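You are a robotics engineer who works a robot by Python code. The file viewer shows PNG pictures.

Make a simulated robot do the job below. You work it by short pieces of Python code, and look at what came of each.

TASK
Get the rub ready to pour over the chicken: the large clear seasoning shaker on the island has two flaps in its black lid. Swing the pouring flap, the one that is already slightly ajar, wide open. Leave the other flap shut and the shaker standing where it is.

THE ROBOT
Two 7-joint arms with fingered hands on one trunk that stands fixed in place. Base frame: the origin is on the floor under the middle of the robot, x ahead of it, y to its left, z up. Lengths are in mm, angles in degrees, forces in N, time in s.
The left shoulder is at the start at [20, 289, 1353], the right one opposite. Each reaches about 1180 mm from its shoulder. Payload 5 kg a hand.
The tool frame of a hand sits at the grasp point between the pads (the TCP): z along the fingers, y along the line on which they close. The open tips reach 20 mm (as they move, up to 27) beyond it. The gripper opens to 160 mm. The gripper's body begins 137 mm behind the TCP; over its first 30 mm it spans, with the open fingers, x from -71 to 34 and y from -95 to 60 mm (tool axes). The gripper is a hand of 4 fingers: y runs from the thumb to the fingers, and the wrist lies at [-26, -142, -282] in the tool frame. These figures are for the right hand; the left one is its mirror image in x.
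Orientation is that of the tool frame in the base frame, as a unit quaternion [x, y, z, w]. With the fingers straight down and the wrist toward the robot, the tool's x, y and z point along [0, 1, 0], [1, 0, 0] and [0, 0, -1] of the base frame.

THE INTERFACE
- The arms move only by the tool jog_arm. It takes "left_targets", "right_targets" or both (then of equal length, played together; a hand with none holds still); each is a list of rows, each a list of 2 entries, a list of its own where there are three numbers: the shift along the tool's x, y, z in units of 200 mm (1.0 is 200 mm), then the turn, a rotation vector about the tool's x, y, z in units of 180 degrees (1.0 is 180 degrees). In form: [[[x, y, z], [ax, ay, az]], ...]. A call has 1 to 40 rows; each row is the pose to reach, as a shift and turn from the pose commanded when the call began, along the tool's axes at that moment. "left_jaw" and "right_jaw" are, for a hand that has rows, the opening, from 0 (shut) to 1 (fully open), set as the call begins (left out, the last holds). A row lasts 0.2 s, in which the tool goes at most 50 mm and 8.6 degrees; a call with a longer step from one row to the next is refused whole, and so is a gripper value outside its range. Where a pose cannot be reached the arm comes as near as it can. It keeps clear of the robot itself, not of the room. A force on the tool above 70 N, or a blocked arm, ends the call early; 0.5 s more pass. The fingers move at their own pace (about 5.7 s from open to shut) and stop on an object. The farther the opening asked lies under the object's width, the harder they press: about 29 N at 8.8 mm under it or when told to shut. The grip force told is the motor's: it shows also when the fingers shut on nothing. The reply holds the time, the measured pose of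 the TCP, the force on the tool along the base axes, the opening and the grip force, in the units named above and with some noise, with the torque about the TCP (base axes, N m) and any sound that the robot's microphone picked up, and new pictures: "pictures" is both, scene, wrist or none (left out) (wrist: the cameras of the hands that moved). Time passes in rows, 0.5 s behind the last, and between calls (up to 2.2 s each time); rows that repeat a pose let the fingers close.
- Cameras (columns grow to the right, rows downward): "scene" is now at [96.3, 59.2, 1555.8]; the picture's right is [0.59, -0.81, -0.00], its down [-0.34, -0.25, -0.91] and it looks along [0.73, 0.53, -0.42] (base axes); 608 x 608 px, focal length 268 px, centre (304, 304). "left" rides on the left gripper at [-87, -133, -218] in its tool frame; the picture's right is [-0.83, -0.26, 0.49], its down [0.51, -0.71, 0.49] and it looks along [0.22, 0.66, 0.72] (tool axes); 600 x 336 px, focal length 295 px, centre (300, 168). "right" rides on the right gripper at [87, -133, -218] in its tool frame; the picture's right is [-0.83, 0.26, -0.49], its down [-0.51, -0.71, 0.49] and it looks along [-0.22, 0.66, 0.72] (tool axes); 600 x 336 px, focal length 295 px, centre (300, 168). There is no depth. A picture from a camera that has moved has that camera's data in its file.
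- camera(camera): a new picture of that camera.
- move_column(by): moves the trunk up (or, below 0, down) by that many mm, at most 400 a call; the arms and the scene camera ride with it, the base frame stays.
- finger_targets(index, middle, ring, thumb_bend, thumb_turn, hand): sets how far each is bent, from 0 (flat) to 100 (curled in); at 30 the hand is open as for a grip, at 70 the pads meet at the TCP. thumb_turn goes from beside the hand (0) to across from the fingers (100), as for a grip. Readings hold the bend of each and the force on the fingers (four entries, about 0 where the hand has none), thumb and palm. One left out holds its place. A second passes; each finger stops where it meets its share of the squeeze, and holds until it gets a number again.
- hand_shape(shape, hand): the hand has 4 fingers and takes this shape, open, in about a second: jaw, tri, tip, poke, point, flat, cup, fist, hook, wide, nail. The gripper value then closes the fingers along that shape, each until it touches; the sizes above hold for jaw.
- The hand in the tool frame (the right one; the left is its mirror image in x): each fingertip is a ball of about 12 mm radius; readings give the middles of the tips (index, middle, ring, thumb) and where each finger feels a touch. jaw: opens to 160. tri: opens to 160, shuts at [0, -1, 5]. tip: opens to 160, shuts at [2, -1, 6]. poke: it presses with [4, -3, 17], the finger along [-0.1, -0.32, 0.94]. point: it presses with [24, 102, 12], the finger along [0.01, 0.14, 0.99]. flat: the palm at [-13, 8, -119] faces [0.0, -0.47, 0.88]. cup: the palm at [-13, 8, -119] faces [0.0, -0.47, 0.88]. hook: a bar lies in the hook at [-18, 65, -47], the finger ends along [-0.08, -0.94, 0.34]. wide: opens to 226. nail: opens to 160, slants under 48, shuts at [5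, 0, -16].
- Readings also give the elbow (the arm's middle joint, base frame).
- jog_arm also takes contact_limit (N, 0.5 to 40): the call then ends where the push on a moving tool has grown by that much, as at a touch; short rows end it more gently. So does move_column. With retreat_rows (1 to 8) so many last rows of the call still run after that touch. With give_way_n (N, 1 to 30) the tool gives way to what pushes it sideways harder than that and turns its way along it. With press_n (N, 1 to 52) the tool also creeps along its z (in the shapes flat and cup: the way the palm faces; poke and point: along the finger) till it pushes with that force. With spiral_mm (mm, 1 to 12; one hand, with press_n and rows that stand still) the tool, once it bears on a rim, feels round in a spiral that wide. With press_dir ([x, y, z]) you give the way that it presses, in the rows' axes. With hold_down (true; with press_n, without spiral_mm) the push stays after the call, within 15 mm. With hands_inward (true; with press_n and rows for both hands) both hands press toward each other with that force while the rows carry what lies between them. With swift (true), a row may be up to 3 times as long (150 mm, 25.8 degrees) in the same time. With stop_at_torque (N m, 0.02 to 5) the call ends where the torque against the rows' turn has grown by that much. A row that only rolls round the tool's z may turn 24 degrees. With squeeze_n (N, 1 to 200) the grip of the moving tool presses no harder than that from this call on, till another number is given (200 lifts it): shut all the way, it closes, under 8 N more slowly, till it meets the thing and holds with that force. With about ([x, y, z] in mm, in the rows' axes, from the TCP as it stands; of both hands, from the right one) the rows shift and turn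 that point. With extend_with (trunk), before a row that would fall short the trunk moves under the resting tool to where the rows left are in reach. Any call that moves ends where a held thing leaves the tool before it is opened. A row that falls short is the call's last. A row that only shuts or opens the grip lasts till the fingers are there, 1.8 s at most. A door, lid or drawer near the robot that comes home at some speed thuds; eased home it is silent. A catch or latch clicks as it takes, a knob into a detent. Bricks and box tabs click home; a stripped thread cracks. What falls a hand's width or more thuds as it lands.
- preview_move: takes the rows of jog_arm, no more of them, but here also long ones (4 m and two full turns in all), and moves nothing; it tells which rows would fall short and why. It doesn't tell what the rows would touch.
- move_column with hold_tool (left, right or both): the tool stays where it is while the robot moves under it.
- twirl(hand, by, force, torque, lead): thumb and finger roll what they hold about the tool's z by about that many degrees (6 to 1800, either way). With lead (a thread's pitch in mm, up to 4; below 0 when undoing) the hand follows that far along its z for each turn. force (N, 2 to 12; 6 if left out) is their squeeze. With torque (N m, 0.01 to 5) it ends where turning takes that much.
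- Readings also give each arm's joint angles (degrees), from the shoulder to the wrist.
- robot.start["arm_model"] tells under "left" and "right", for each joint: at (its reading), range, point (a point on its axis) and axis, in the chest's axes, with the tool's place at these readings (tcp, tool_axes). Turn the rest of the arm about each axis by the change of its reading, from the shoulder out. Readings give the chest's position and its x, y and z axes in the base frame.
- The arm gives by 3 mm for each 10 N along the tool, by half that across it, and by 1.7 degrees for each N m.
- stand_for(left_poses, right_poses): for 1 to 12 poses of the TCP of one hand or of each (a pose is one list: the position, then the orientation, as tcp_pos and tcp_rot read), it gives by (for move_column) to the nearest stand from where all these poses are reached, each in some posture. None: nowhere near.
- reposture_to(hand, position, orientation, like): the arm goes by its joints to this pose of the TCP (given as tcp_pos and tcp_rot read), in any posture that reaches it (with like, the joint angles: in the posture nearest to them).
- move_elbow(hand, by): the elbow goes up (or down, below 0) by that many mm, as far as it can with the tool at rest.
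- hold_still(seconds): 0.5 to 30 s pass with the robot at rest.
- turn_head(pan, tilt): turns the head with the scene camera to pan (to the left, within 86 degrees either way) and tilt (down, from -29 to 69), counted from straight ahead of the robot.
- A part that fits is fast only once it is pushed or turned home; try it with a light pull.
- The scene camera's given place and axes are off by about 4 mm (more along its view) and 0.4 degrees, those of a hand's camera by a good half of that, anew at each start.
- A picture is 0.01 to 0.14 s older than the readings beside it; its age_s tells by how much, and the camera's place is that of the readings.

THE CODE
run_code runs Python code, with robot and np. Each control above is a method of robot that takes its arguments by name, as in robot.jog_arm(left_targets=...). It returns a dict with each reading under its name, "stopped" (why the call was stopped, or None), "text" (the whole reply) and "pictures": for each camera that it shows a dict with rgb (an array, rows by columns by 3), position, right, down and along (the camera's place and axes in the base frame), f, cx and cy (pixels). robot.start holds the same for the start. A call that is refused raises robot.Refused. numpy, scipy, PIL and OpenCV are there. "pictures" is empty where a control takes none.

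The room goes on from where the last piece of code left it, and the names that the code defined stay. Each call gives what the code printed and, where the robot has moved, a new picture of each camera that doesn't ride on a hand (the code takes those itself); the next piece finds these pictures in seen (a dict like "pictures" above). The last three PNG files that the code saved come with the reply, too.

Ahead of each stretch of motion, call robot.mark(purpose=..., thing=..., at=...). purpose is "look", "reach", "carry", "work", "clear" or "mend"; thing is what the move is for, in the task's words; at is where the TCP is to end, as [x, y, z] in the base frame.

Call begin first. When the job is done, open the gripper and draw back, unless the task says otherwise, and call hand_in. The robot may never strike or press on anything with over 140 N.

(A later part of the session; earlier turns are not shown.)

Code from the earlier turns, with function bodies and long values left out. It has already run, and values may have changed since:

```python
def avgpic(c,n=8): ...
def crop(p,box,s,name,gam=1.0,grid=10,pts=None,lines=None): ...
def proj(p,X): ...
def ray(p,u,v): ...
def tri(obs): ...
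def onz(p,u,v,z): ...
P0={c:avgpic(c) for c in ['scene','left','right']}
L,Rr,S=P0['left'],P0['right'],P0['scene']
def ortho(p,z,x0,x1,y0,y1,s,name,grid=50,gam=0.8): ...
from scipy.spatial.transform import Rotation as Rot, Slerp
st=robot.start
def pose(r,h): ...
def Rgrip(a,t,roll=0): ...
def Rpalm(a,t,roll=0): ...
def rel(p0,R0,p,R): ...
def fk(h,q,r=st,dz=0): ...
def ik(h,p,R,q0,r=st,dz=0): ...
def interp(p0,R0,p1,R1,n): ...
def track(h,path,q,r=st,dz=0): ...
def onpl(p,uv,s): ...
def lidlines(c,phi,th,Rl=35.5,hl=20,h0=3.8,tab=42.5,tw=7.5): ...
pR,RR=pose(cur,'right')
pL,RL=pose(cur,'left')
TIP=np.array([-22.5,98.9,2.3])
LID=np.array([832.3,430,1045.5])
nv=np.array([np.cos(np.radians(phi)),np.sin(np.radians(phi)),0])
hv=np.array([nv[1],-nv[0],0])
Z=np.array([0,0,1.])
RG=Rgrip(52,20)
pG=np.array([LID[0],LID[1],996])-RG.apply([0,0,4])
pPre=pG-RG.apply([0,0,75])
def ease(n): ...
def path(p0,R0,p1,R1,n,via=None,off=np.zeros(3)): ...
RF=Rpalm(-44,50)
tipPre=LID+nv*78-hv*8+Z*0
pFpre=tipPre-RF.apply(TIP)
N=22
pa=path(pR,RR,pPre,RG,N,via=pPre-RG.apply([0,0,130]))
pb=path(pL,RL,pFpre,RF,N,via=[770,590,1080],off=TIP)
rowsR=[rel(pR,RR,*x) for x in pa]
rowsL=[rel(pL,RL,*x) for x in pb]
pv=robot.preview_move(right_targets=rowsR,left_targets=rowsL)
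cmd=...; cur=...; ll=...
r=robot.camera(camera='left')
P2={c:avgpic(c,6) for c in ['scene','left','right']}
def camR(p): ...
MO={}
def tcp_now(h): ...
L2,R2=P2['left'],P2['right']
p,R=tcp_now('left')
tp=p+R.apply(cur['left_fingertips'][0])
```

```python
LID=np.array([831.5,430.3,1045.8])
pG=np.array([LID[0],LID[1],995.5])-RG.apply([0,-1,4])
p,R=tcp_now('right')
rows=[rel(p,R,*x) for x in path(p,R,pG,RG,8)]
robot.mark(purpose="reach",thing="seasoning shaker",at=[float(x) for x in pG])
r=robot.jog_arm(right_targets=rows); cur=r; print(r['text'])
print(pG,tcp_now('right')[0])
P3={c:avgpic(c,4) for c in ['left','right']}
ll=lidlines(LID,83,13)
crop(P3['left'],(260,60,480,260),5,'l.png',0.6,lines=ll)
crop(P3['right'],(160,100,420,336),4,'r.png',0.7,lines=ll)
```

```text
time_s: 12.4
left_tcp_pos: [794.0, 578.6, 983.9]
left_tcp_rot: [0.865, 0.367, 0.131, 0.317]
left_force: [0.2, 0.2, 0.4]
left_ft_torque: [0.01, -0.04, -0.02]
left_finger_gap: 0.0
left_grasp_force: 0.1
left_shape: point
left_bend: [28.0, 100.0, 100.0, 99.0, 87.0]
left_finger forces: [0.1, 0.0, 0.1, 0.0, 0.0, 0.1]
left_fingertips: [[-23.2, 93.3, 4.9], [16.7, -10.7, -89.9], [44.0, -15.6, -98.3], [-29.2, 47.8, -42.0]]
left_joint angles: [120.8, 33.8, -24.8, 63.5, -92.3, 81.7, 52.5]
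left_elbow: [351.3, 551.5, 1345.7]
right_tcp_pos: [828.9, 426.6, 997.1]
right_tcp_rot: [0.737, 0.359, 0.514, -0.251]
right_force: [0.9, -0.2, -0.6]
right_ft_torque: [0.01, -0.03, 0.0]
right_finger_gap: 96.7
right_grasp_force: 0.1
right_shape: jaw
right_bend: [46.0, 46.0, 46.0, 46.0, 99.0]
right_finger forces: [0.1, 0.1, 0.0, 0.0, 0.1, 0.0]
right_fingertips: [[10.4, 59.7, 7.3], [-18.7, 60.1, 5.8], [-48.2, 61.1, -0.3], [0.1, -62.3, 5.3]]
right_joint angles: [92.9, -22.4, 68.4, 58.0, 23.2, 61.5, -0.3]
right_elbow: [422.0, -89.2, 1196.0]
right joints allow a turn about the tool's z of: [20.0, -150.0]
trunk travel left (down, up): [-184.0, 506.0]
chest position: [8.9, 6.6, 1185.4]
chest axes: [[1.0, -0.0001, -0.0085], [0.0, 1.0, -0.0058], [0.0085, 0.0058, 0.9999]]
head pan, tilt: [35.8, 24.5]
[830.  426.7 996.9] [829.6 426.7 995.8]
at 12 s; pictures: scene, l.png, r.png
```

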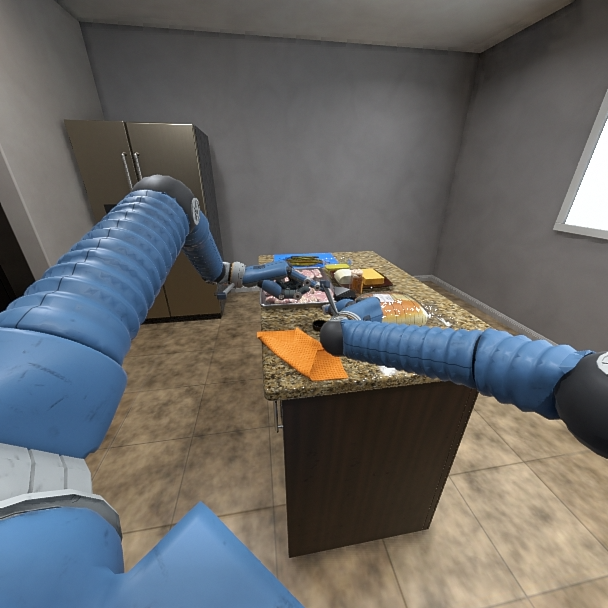

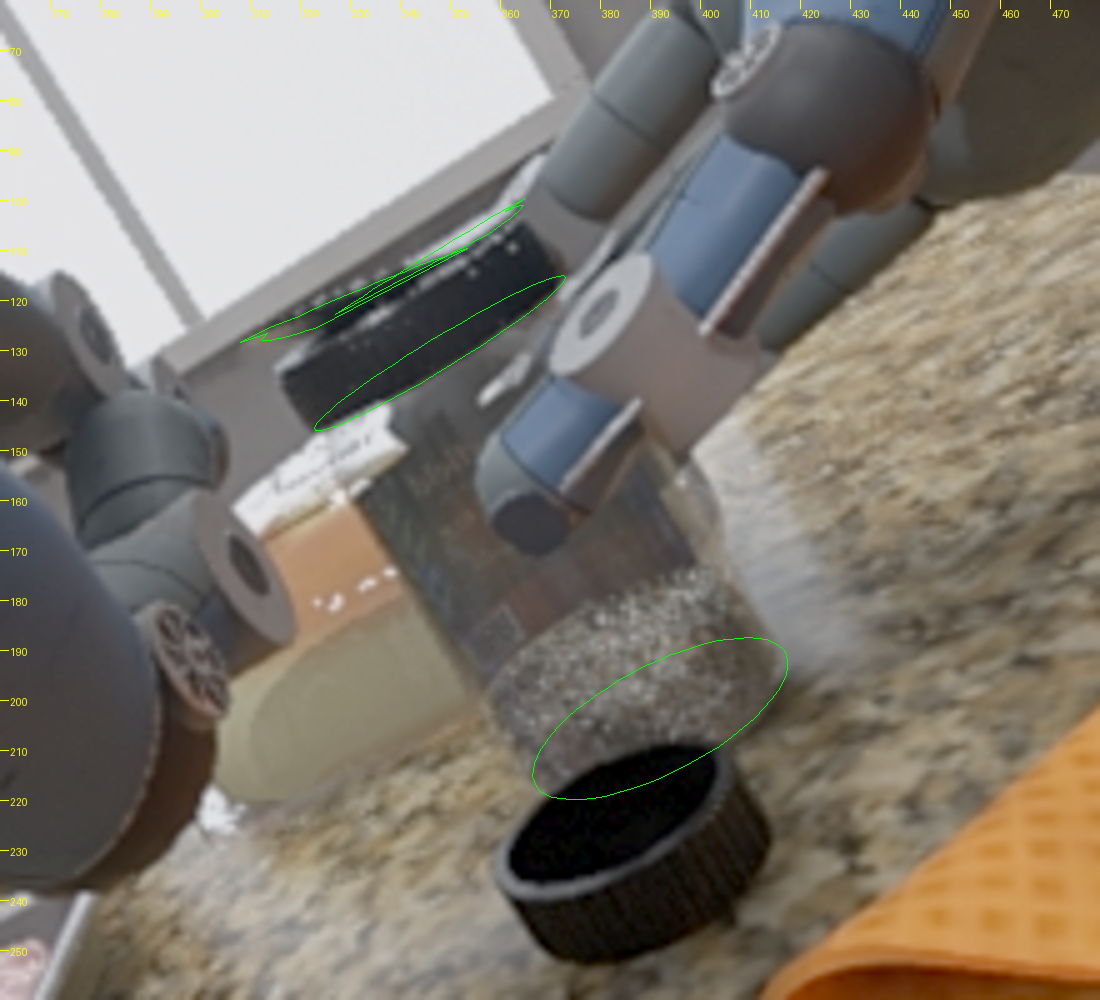

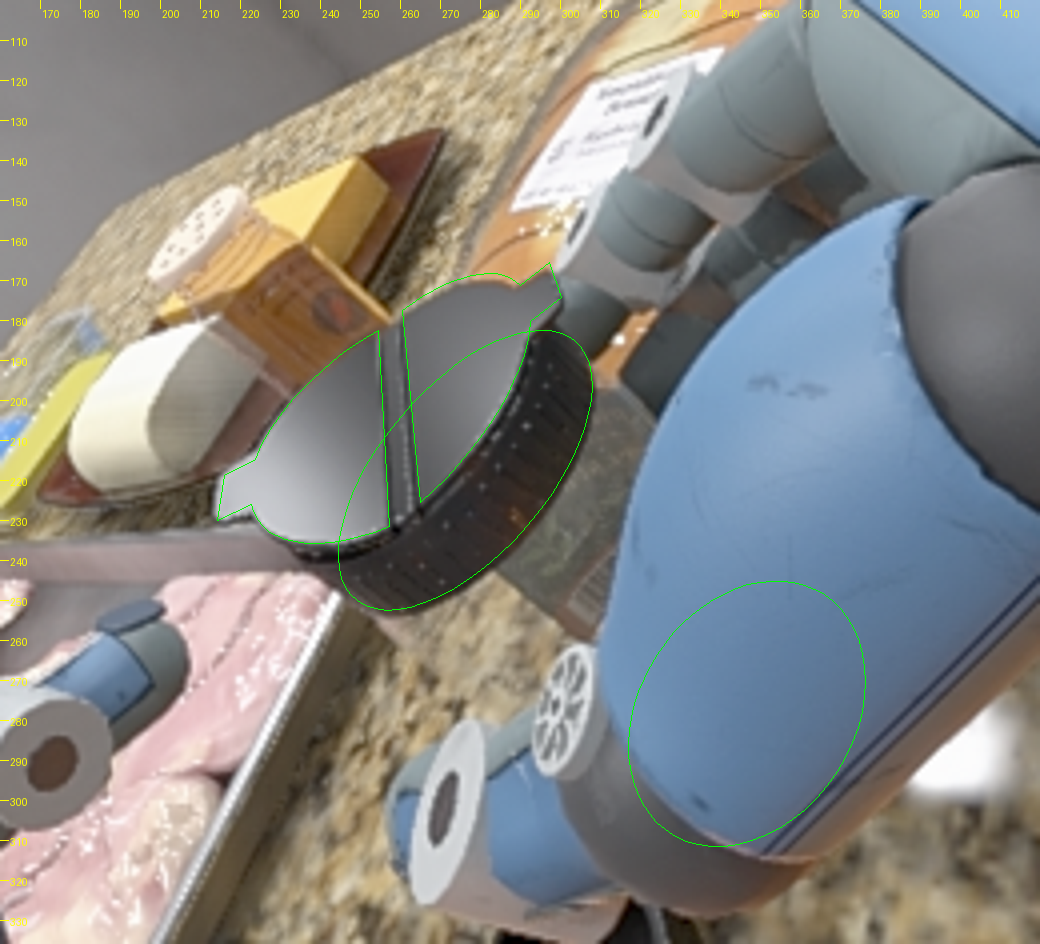

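```python
robot.mark(purpose="reach",thing="seasoning shaker",at=[float(x) for x in pG])
r=robot.jog_arm(right_targets=[[[0,0,0],[0,0,0]]],right_jaw=0.0,squeeze_n=8); cur=r; print(r['text'])
P4={c:avgpic(c,4) for c in ['left','right']}
crop(P4['left'],(260,60,480,260),5,'l.png',0.6,lines=ll)
crop(P4['right'],(160,100,420,336),4,'r.png',0.7,lines=ll)
```

```text
time_s: 14.5
left_tcp_pos: [794.1, 578.5, 984.0]
left_tcp_rot: [0.864, 0.367, 0.131, 0.318]
left_force: [0.2, 1.1, 0.3]
left_mean force: [-0.06, -0.09, -0.18]
left_ft_torque: [-0.01, -0.02, -0.01]
left_finger_gap: 0.0
left_grasp_force: 0.0
left_shape: point
left_bend: [28.0, 100.0, 100.0, 99.0, 87.0]
left_finger forces: [0.0, 0.0, 0.0, 0.0, 0.0, 0.0]
left_fingertips: [[-23.2, 93.3, 4.9], [16.7, -10.7, -89.9], [44.0, -15.6, -98.3], [-29.2, 47.8, -42.0]]
left_joint angles: [120.8, 33.8, -24.8, 63.5, -92.3, 81.7, 52.5]
left_elbow: [351.3, 551.5, 1345.7]
right_tcp_pos: [829.0, 427.0, 997.1]
right_tcp_rot: [0.736, 0.36, 0.515, -0.251]
right_force: [0.7, -0.4, -0.7]
right_mean force: [0.17, -0.19, -0.07]
right_ft_torque: [-0.01, 0.0, -0.02]
right_finger_gap: 68.5
right_grasp_force: 8.1
right_shape: jaw
right_bend: [53.0, 53.0, 56.0, 53.0, 100.0]
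right_finger forces: [5.3, 2.1, 0.7, 0.0, 7.6, 0.0]
right_fingertips: [[10.4, 44.6, 5.9], [-19.9, 45.0, 6.5], [-47.8, 40.8, 0.8], [-0.1, -49.6, 4.9]]
right_touch: [[11.1, 36.3, 6.6], [-19.0, 34.5, 7.3], [-45.8, 31.2, 4.6], [0.6, -38.0, 4.5]]
right_joint angles: [92.8, -22.5, 68.4, 58.0, 23.0, 61.4, -0.2]
right_elbow: [423.9, -88.8, 1191.5]
right joints allow a turn about the tool's z of: [20.0, -150.0]
trunk travel left (down, up): [-184.0, 506.0]
chest position: [8.9, 6.7, 1185.3]
chest axes: [[1.0, -0.0001, -0.0085], [0.0, 1.0, -0.0059], [0.0085, 0.0059, 0.9999]]
head pan, tilt: [35.8, 24.5]
at 14 s; pictures: scene, l.png, r.png
```

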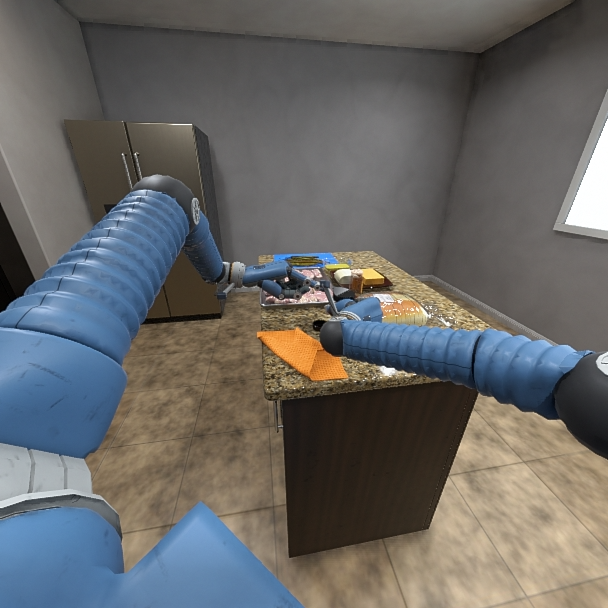

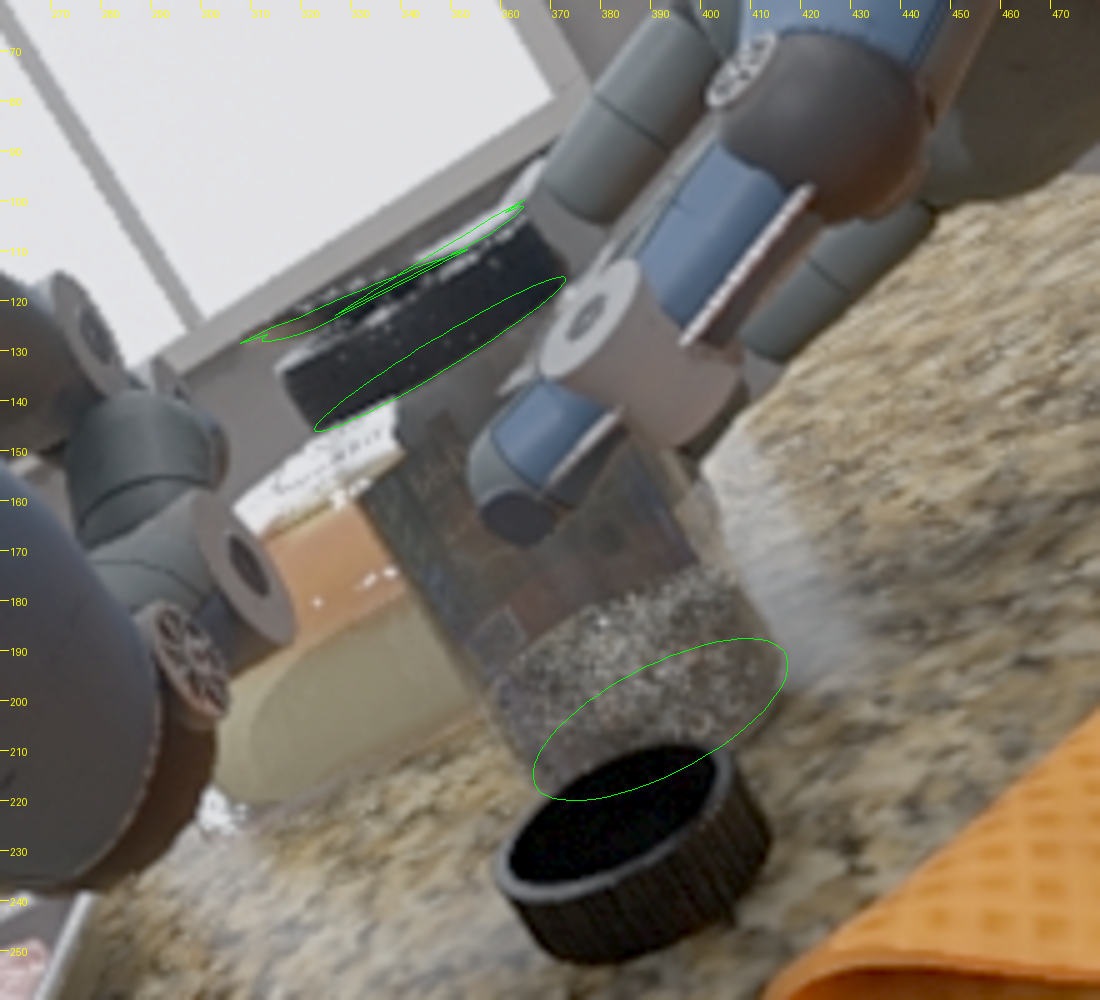

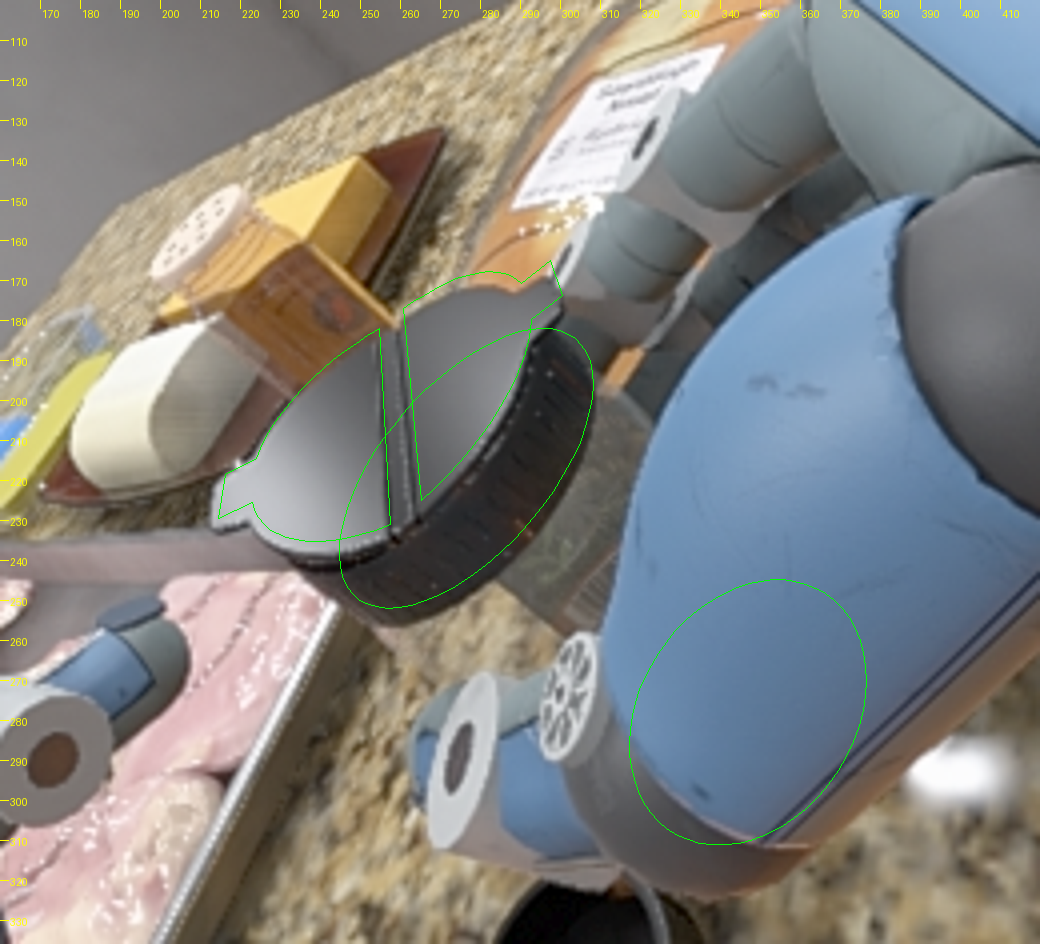

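```python
LID=np.array([829.7,431.7,1045.8])
TIP=np.array(cur['left_fingertips'][0])
def W(n,z,h=2): return LID+nv*n+Z*z+hv*h
def tipnz():
    p,R=tcp_now('left'); d=p+R.apply(cur['left_fingertips'][0])-LID; return np.array([d@nv,d[2],d@hv])
def brief(r):
    for k in ['stopped','time_s','left_tcp_pos','left_force','left_finger forces','left_fingertips','left_touch','right_force','right_finger forces','right_finger_gap']:
        if k in r: print(k,r[k])
    for l in r['text'].split('\n'):
        if not l.startswith(('left','right','chest','trunk','head','time')): print('>>',l)
print(tipnz())
p,R=tcp_now('left')
way=[(74,-6,-4),(65,-7,-1),(55,-8,1),(49,-6,2),(47.5,1,2),(45,8,2),(40,14,2),(33,20,2),(25,25,2),(16,28,2)]
rows=[rel(p,R,W(*w)-R.apply(TIP),R) for w in way]
robot.mark(purpose="work",thing="pouring flap",at=[float(x) for x in W(*way[-1])-R.apply(TIP)])
r=robot.jog_arm(left_targets=rows,contact_limit=5); cur=r; brief(r); print(tipnz())
P5={c:avgpic(c,4) for c in ['left','right']}
ll=lidlines(LID,83,88)
crop(P5['left'],(240,60,460,260),5,'l.png',0.6,lines=ll)
crop(P5['right'],(140,110,360,310),5,'r.png',0.7,lines=ll)
```

```text
[75.3 -3.7 -5.4]
stopped None
time_s 18.4
left_tcp_pos [793.3, 516.4, 1015.9]
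left_force [-0.3, -0.2, -0.9]
left_finger forces [0.0, 0.1, 0.1, 0.0, 0.0, 0.0]
left_fingertips [[-23.2, 93.3, 4.9], [16.7, -10.7, -89.9], [44.0, -15.6, -98.3], [-29.2, 47.8, -42.0]]
right_force [1.1, 0.0, 0.6]
right_finger forces [5.1, 1.8, 1.1, 0.1, 7.7, 0.0]
right_finger_gap 68.4
[16.  27.5  1.3]
at 18 s; pictures: scene, l.png, r.png
```

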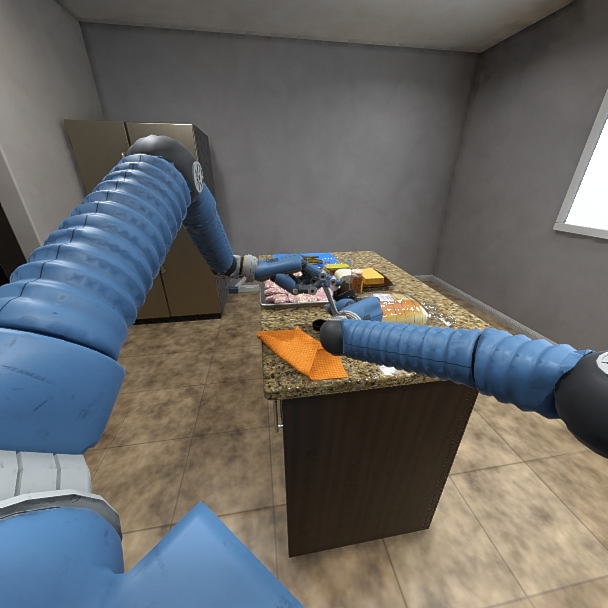

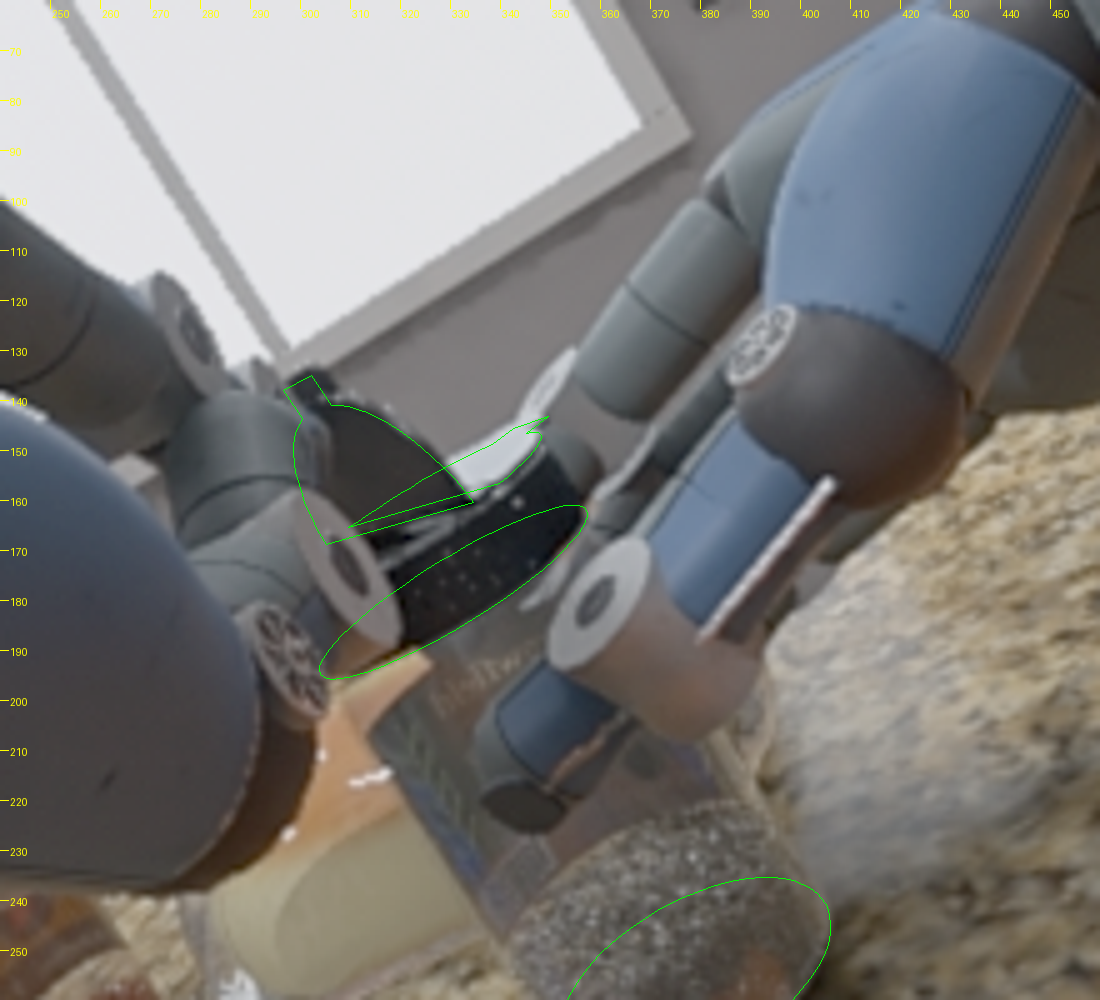

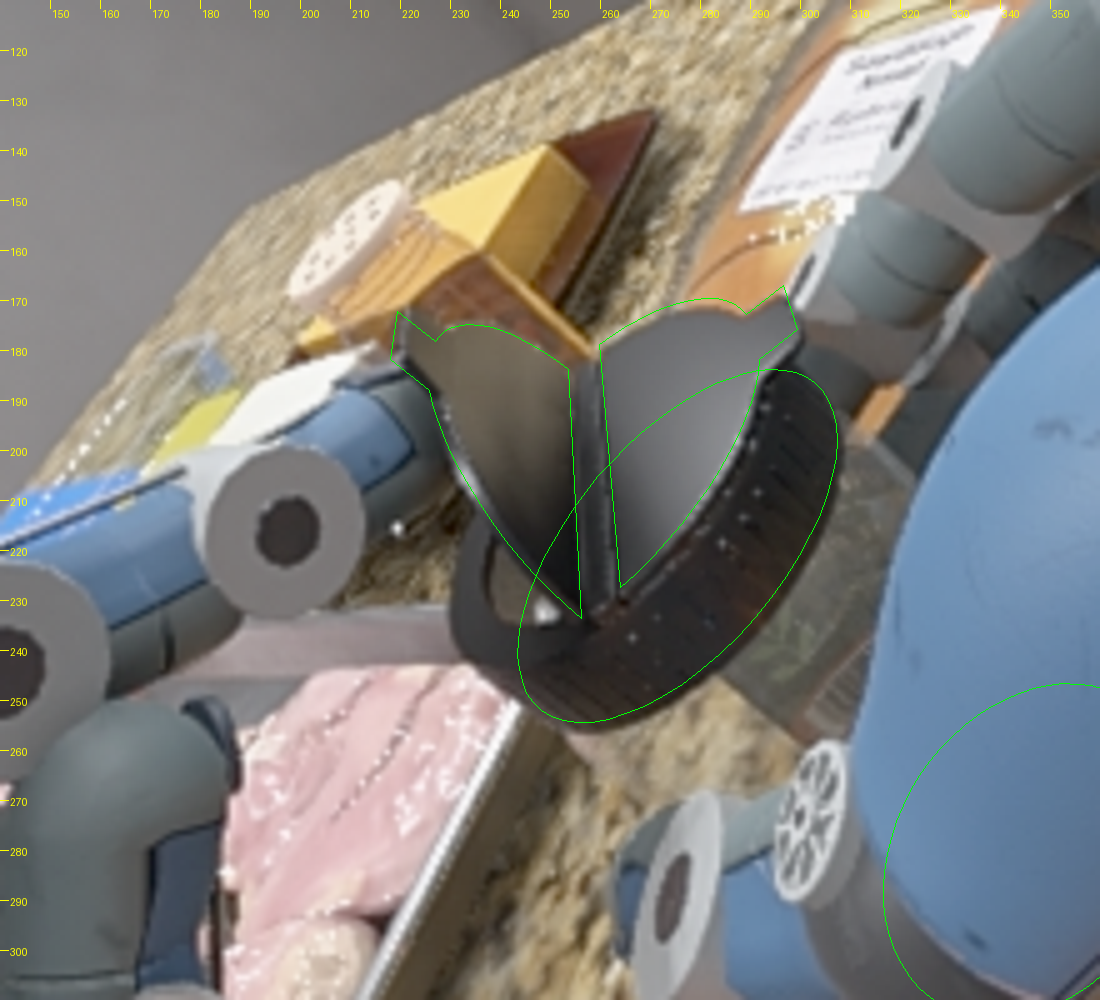

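```python
def arc(al,rad=31): return W(3.8+rad*np.cos(np.radians(al)),-1.5+rad*np.sin(np.radians(al)))
p,R=tcp_now('left')
n=13; tg=[]
for k in range(1,n+1):
    Rk=Rot.from_rotvec(R.apply([1,0,0])*np.radians(4*k/n))*R
    tg.append((arc(67+38*k/n)-Rk.apply(TIP),Rk))
print(R.apply([0,0,1])*100,tg[-1][1].apply([0,0,1])*100)
robot.mark(purpose="work",thing="pouring flap",at=[float(x) for x in tg[-1][0]])
r=robot.jog_arm(left_targets=[rel(p,R,*x) for x in tg],contact_limit=1.2); cur=r; brief(r); print(tipnz())
P6={c:avgpic(c,4) for c in ['left','right']}
ll=lidlines(LID,83,125)
crop(P6['left'],(240,60,460,260),5,'l.png',0.6,lines=ll)
crop(P6['right'],(140,110,360,310),5,'r.png',0.7,lines=ll)
```

```text
[ 46.  -45.1 -76.4] [ 42.1 -41.3 -80.8]
stopped stopped in row 13 (left hand): the force on the tool changed by as much as was asked; the commanded pose now lies on the row's line, as far along as the tool got
time_s 21.5
left_tcp_pos [791.5, 503.9, 1023.8]
left_force [-1.1, -0.7, 0.6]
left_finger forces [0.1, 0.0, 0.1, 0.1, 0.1, 0.0]
left_fingertips [[-23.7, 102.5, -2.7], [16.7, -10.7, -89.9], [44.0, -15.6, -98.3], [-29.2, 47.8, -42.0]]
right_force [0.7, -0.5, 0.7]
right_finger forces [5.4, 1.8, 0.9, 0.0, 7.9, 0.0]
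right_finger_gap 68.2
>> stopped in row 13 (left hand): the force on the tool changed by as much as was asked; the commanded pose now lies on the row's line, as far along as the tool got
[-1.9 41.4  4.2]
at 21 s; pictures: scene, l.png, r.png
```

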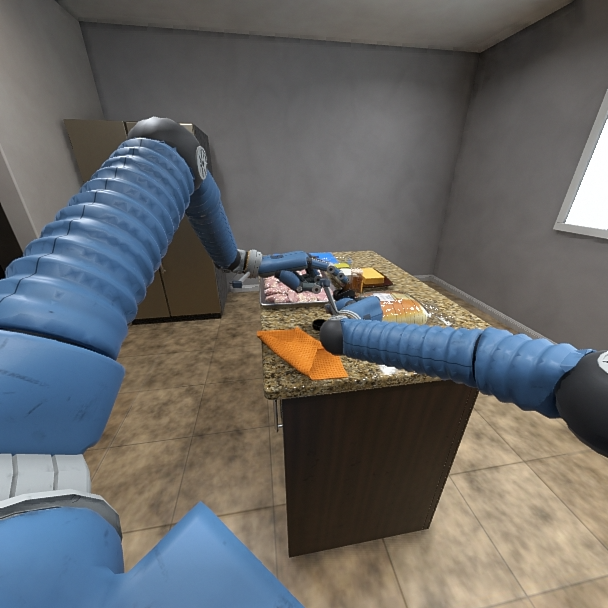

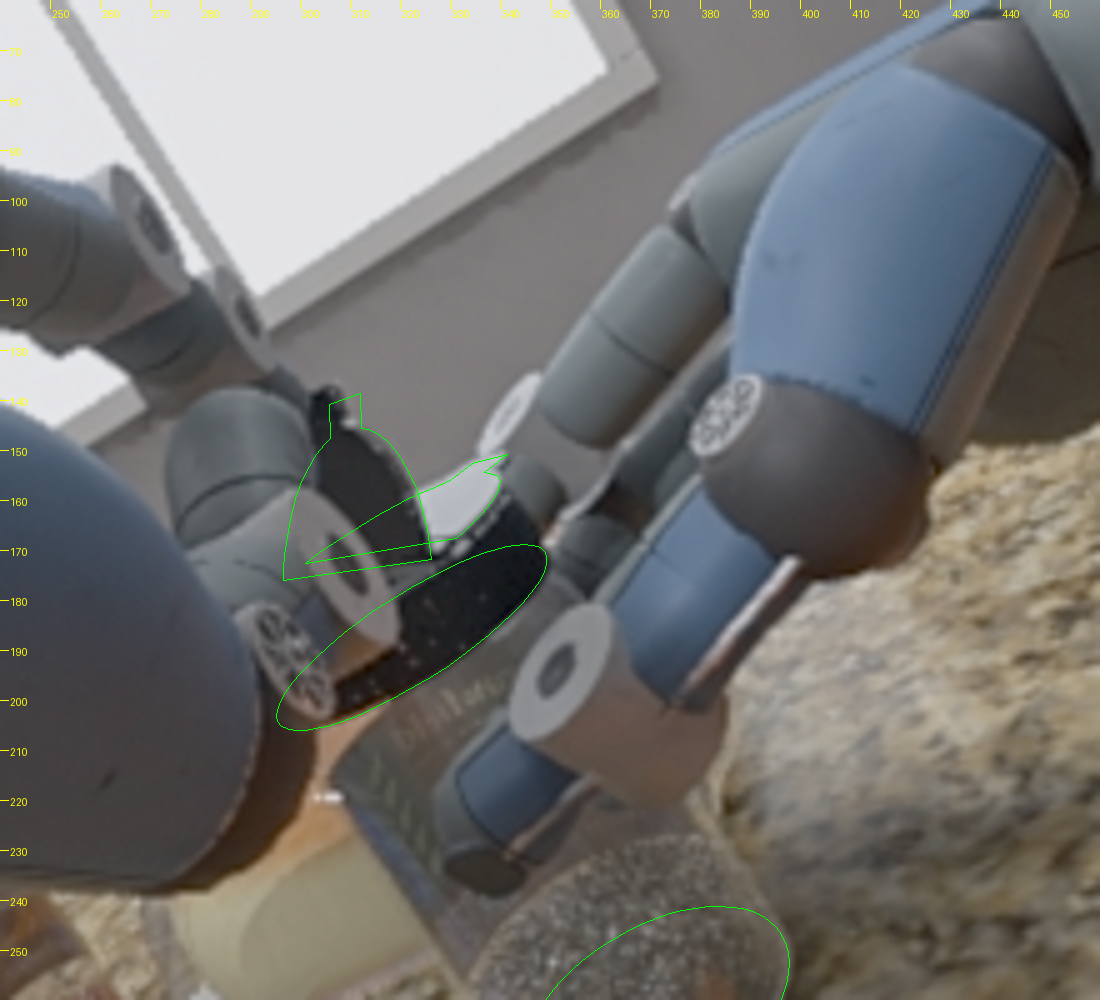

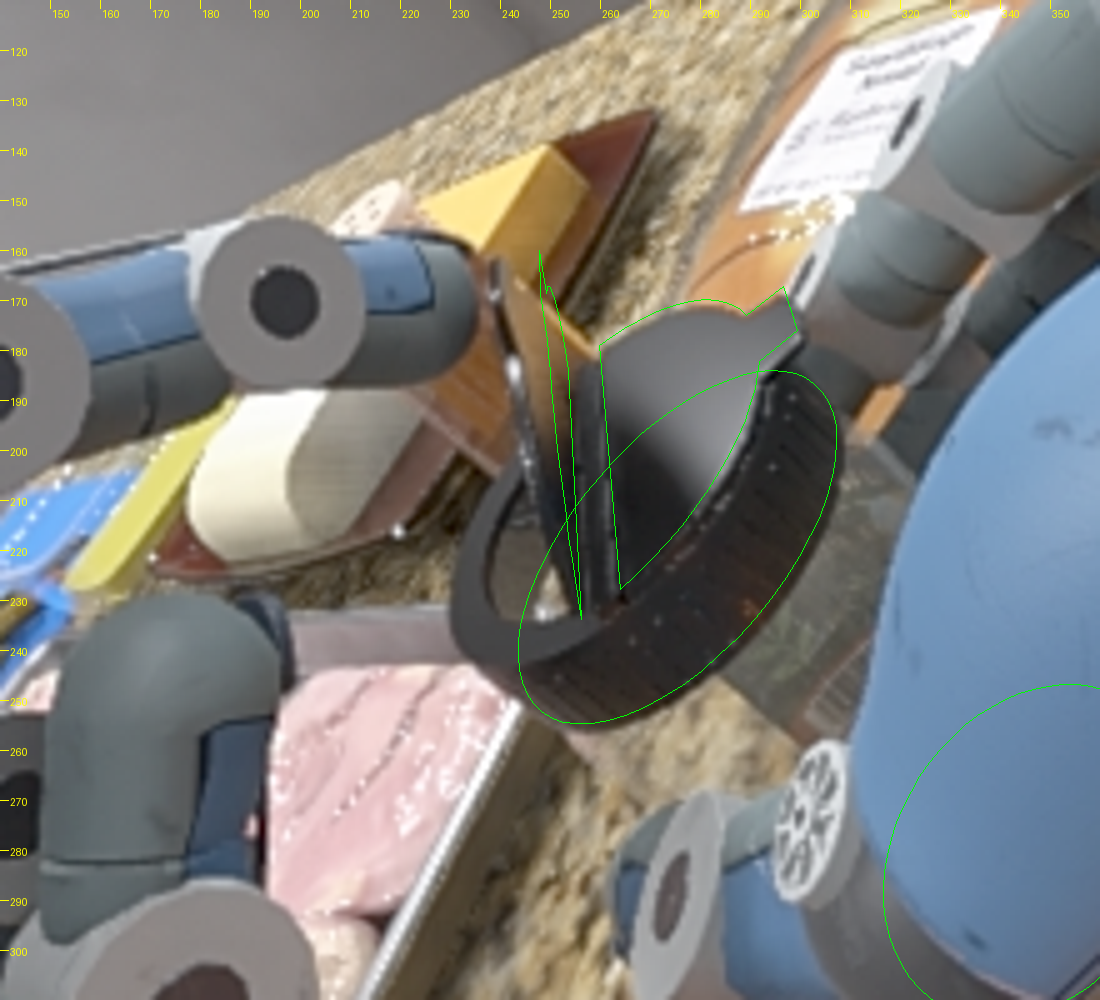

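```python
print(cur['text'])
P6={c:avgpic(c,8) for c in ['left','right']}
LID2=LID+[0,-0.3,-0.8]
for th in [105,110,115,120]:
    f=lidlines(LID2,83,th)[3]; print(th,proj(P6['right'],f[15]),proj(P6['right'],f[16]),proj(P6['left'],f[15]),proj(P6['left'],f[16]))
crop(P6['right'],(200,140,320,260),8,'r.png',0.6,lines=lidlines(LID2,83,113))
crop(P6['right'],(200,140,320,260),8,'r2.png',0.6)
crop(P6['left'],(260,110,370,220),9,'l.png',0.5,lines=lidlines(LID2,83,113))
```

```text
time_s: 21.5
left_tcp_pos: [791.5, 503.9, 1023.8]
left_tcp_rot: [0.872, 0.372, 0.122, 0.295]
left_force: [-1.1, -0.7, 0.6]
left_ft_torque: [-0.02, 0.0, 0.01]
left_finger_gap: 153.4
left_grasp_force: 0.1
left_shape: point
left_bend: [28.0, 100.0, 100.0, 99.0, 87.0]
left_finger forces: [0.1, 0.0, 0.1, 0.1, 0.1, 0.0]
left_fingertips: [[-23.7, 102.5, -2.7], [16.7, -10.7, -89.9], [44.0, -15.6, -98.3], [-29.2, 47.8, -42.0]]
left_joint angles: [130.6, 26.1, -26.7, 77.3, -91.8, 75.7, 50.4]
left_elbow: [341.8, 502.2, 1415.0]
right_tcp_pos: [828.9, 426.8, 997.1]
right_tcp_rot: [0.736, 0.36, 0.515, -0.251]
right_force: [0.7, -0.5, 0.7]
right_ft_torque: [-0.02, -0.02, 0.0]
right_finger_gap: 68.2
right_grasp_force: 8.2
right_shape: jaw
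right_bend: [53.0, 54.0, 57.0, 53.0, 100.0]
right_finger forces: [5.4, 1.8, 0.9, 0.0, 7.9, 0.0]
right_fingertips: [[10.4, 44.6, 5.9], [-19.9, 45.0, 6.5], [-48.4, 39.8, 1.1], [1.2, -50.1, 5.3]]
right_touch: [[10.7, 36.1, 7.3], [-18.6, 35.5, 7.1], [-45.6, 30.2, 5.1], [0.7, -38.1, 3.2]]
right_joint angles: [93.1, -22.4, 68.6, 58.1, 23.3, 61.5, -0.4]
right_elbow: [420.9, -88.8, 1192.1]
left joints allow a turn about the tool's z of: [70.0, -230.0]
trunk travel left (down, up): [-185.0, 505.0]
chest position: [10.0, 6.6, 1181.9]
chest axes: [[1.0, 0.0, -0.0086], [0.0, 1.0, -0.0055], [0.0086, 0.0055, 0.9999]]
head pan, tilt: [35.8, 24.5]
stopped in row 13 (left hand): the force on the tool changed by as much as was asked; the commanded pose now lies on the row's line, as far along as the tool got
105 [232.3 165.3] [231.6 174.5] [296.1 142.9] [301.9 140.6]
110 [236.3 163.6] [235.7 172.7] [298.7 142.1] [304.6 139.8]
115 [240.4 162.3] [240.1 171.3] [301.3 141.6] [307.3 139.3]
120 [244.6 161.2] [244.5 170.1] [303.9 141.4] [310.  139.1]
at 21 s; pictures: r.png, r2.png, l.png
```

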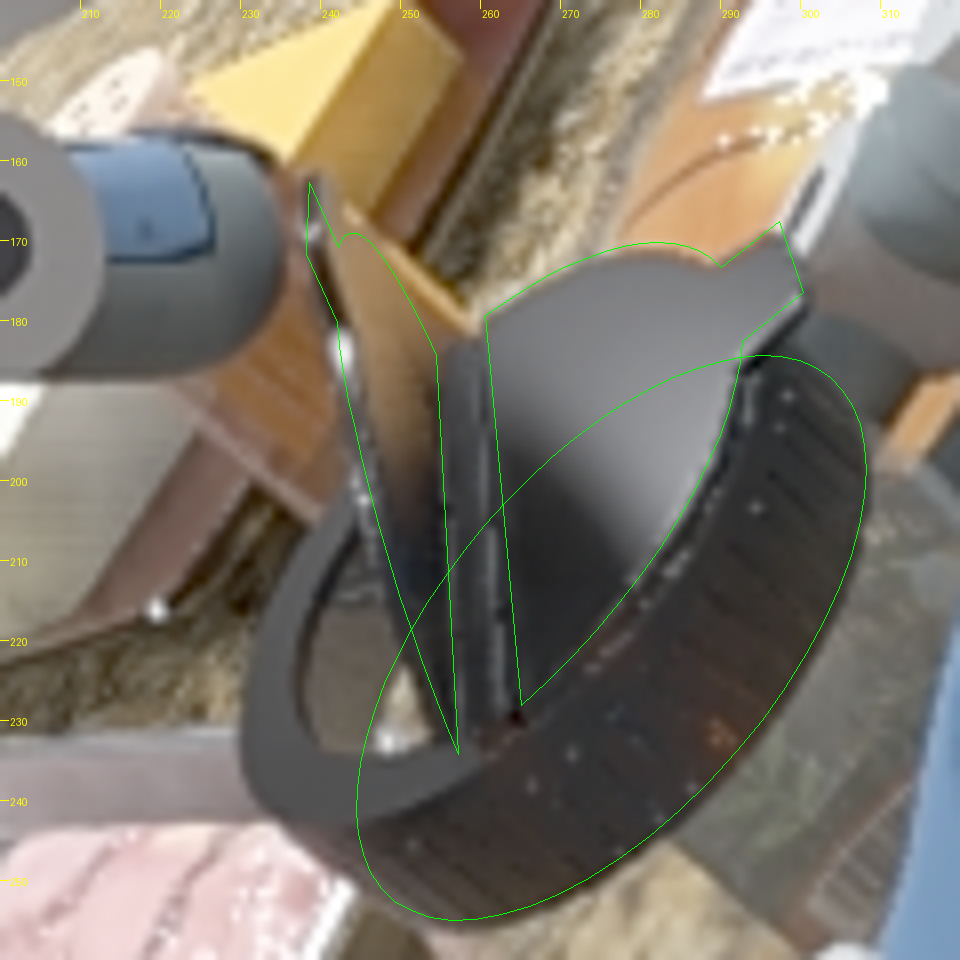

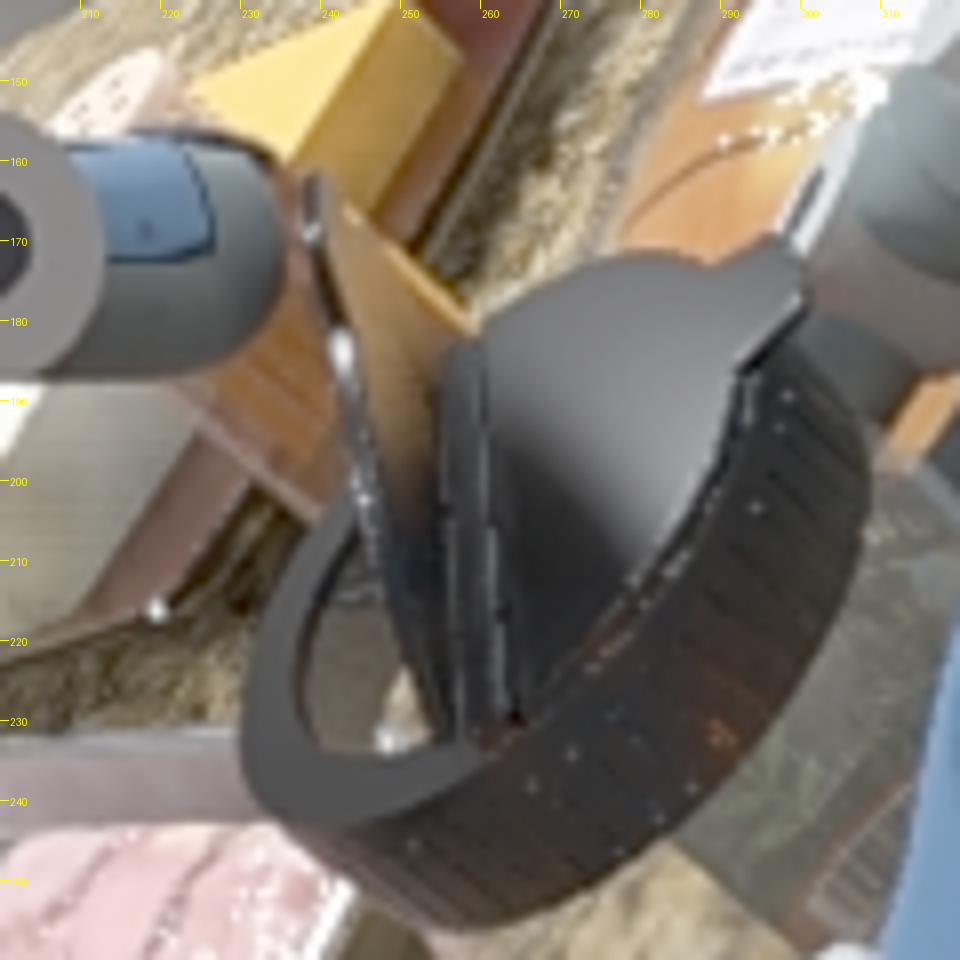

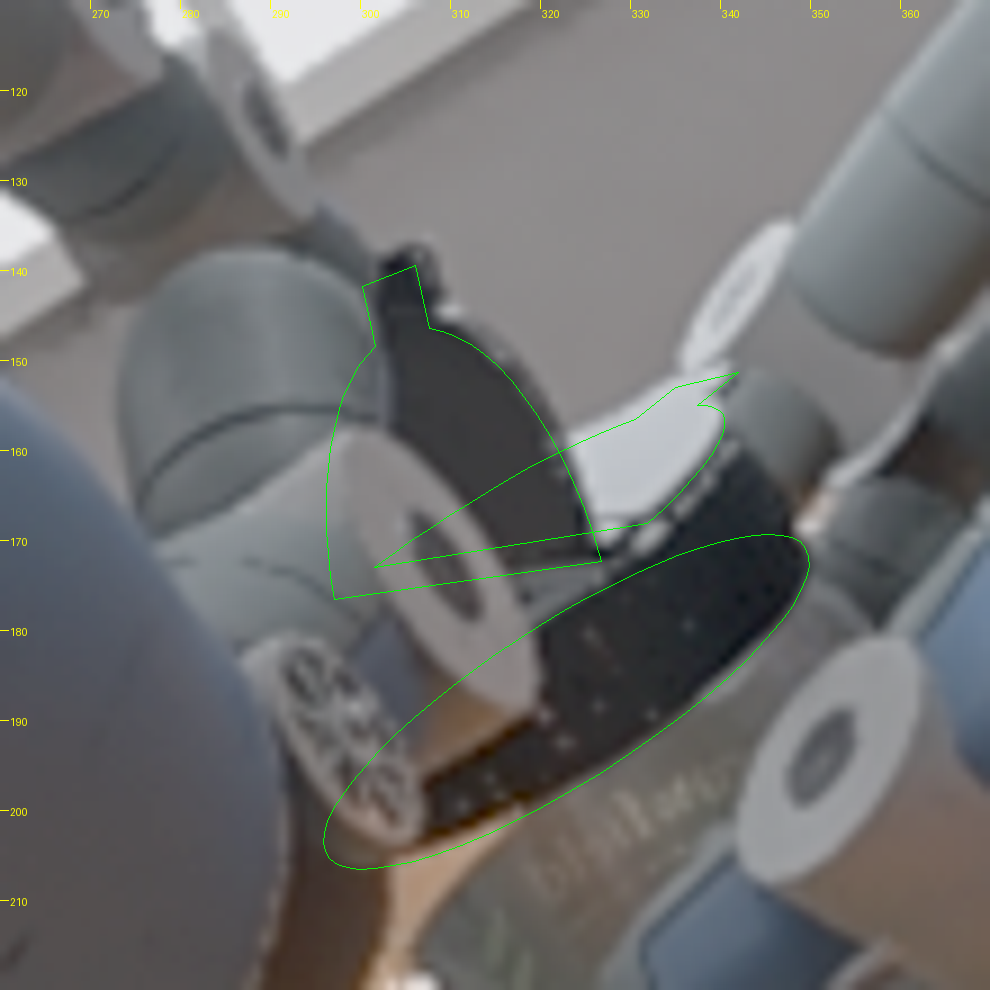

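```python
TIP=np.array(cur['left_fingertips'][0]); t0=tipnz(); print(t0)
p,R=tcp_now('left')
nn=np.array([-0.906,-0.423]); ri=np.array([0.423,-0.906])
way=[t0[:2]+a*ri+b*nn for a,b in [(4,0.5),(7.5,1.6),(9,3),(9,4.5),(9,6)]]
tg=[(W(w[0],w[1],2.5)-R.apply(TIP),R) for w in way]
robot.mark(purpose="work",thing="pouring flap",at=[float(x) for x in tg[-1][0]])
r=robot.jog_arm(left_targets=[rel(p,R,*x) for x in tg],contact_limit=4); cur=r; brief(r); print(tipnz(),r['right_fingertips'])
P7={c:avgpic(c,6) for c in ['left','right']}
crop(P7['right'],(200,140,320,260),8,'r.png',0.6,lines=lidlines(LID2,83,113))
crop(P7['left'],(260,110,420,290),6,'l.png',0.5,lines=lidlines(LID2,83,113))
```

```text
[-1.9 41.4  4.2]
stopped stopped in row 5 (left hand): the force on the tool changed by as much as was asked; the commanded pose now lies on the row's line, as far along as the tool got
time_s 23.1
left_tcp_pos [790.5, 505.3, 1014.8]
left_force [2.1, 0.1, 3.1]
left_finger forces [4.5, 0.1, 0.0, 0.0, 0.0, 0.0]
left_fingertips [[-23.9, 101.4, 0.6], [16.7, -10.7, -89.9], [44.0, -15.6, -98.3], [-29.2, 47.8, -42.0]]
left_touch [[-30.7, 109.0, 7.7], None, None, None]
right_force [-1.1, -0.2, 1.3]
right_finger forces [4.9, 1.8, 0.8, 0.0, 8.6, 0.0]
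right_finger_gap 68.1
>> stopped in row 5 (left hand): the force on the tool changed by as much as was asked; the commanded pose now lies on the row's line, as far along as the tool got
[ 0.2 30.6  5.3] [[11.8, 45.0, 6.2], [-19.9, 45.0, 6.5], [-48.4, 39.8, 1.1], [-0.2, -50.8, 5.1]]
at 23 s; pictures: scene, r.png, l.png
```

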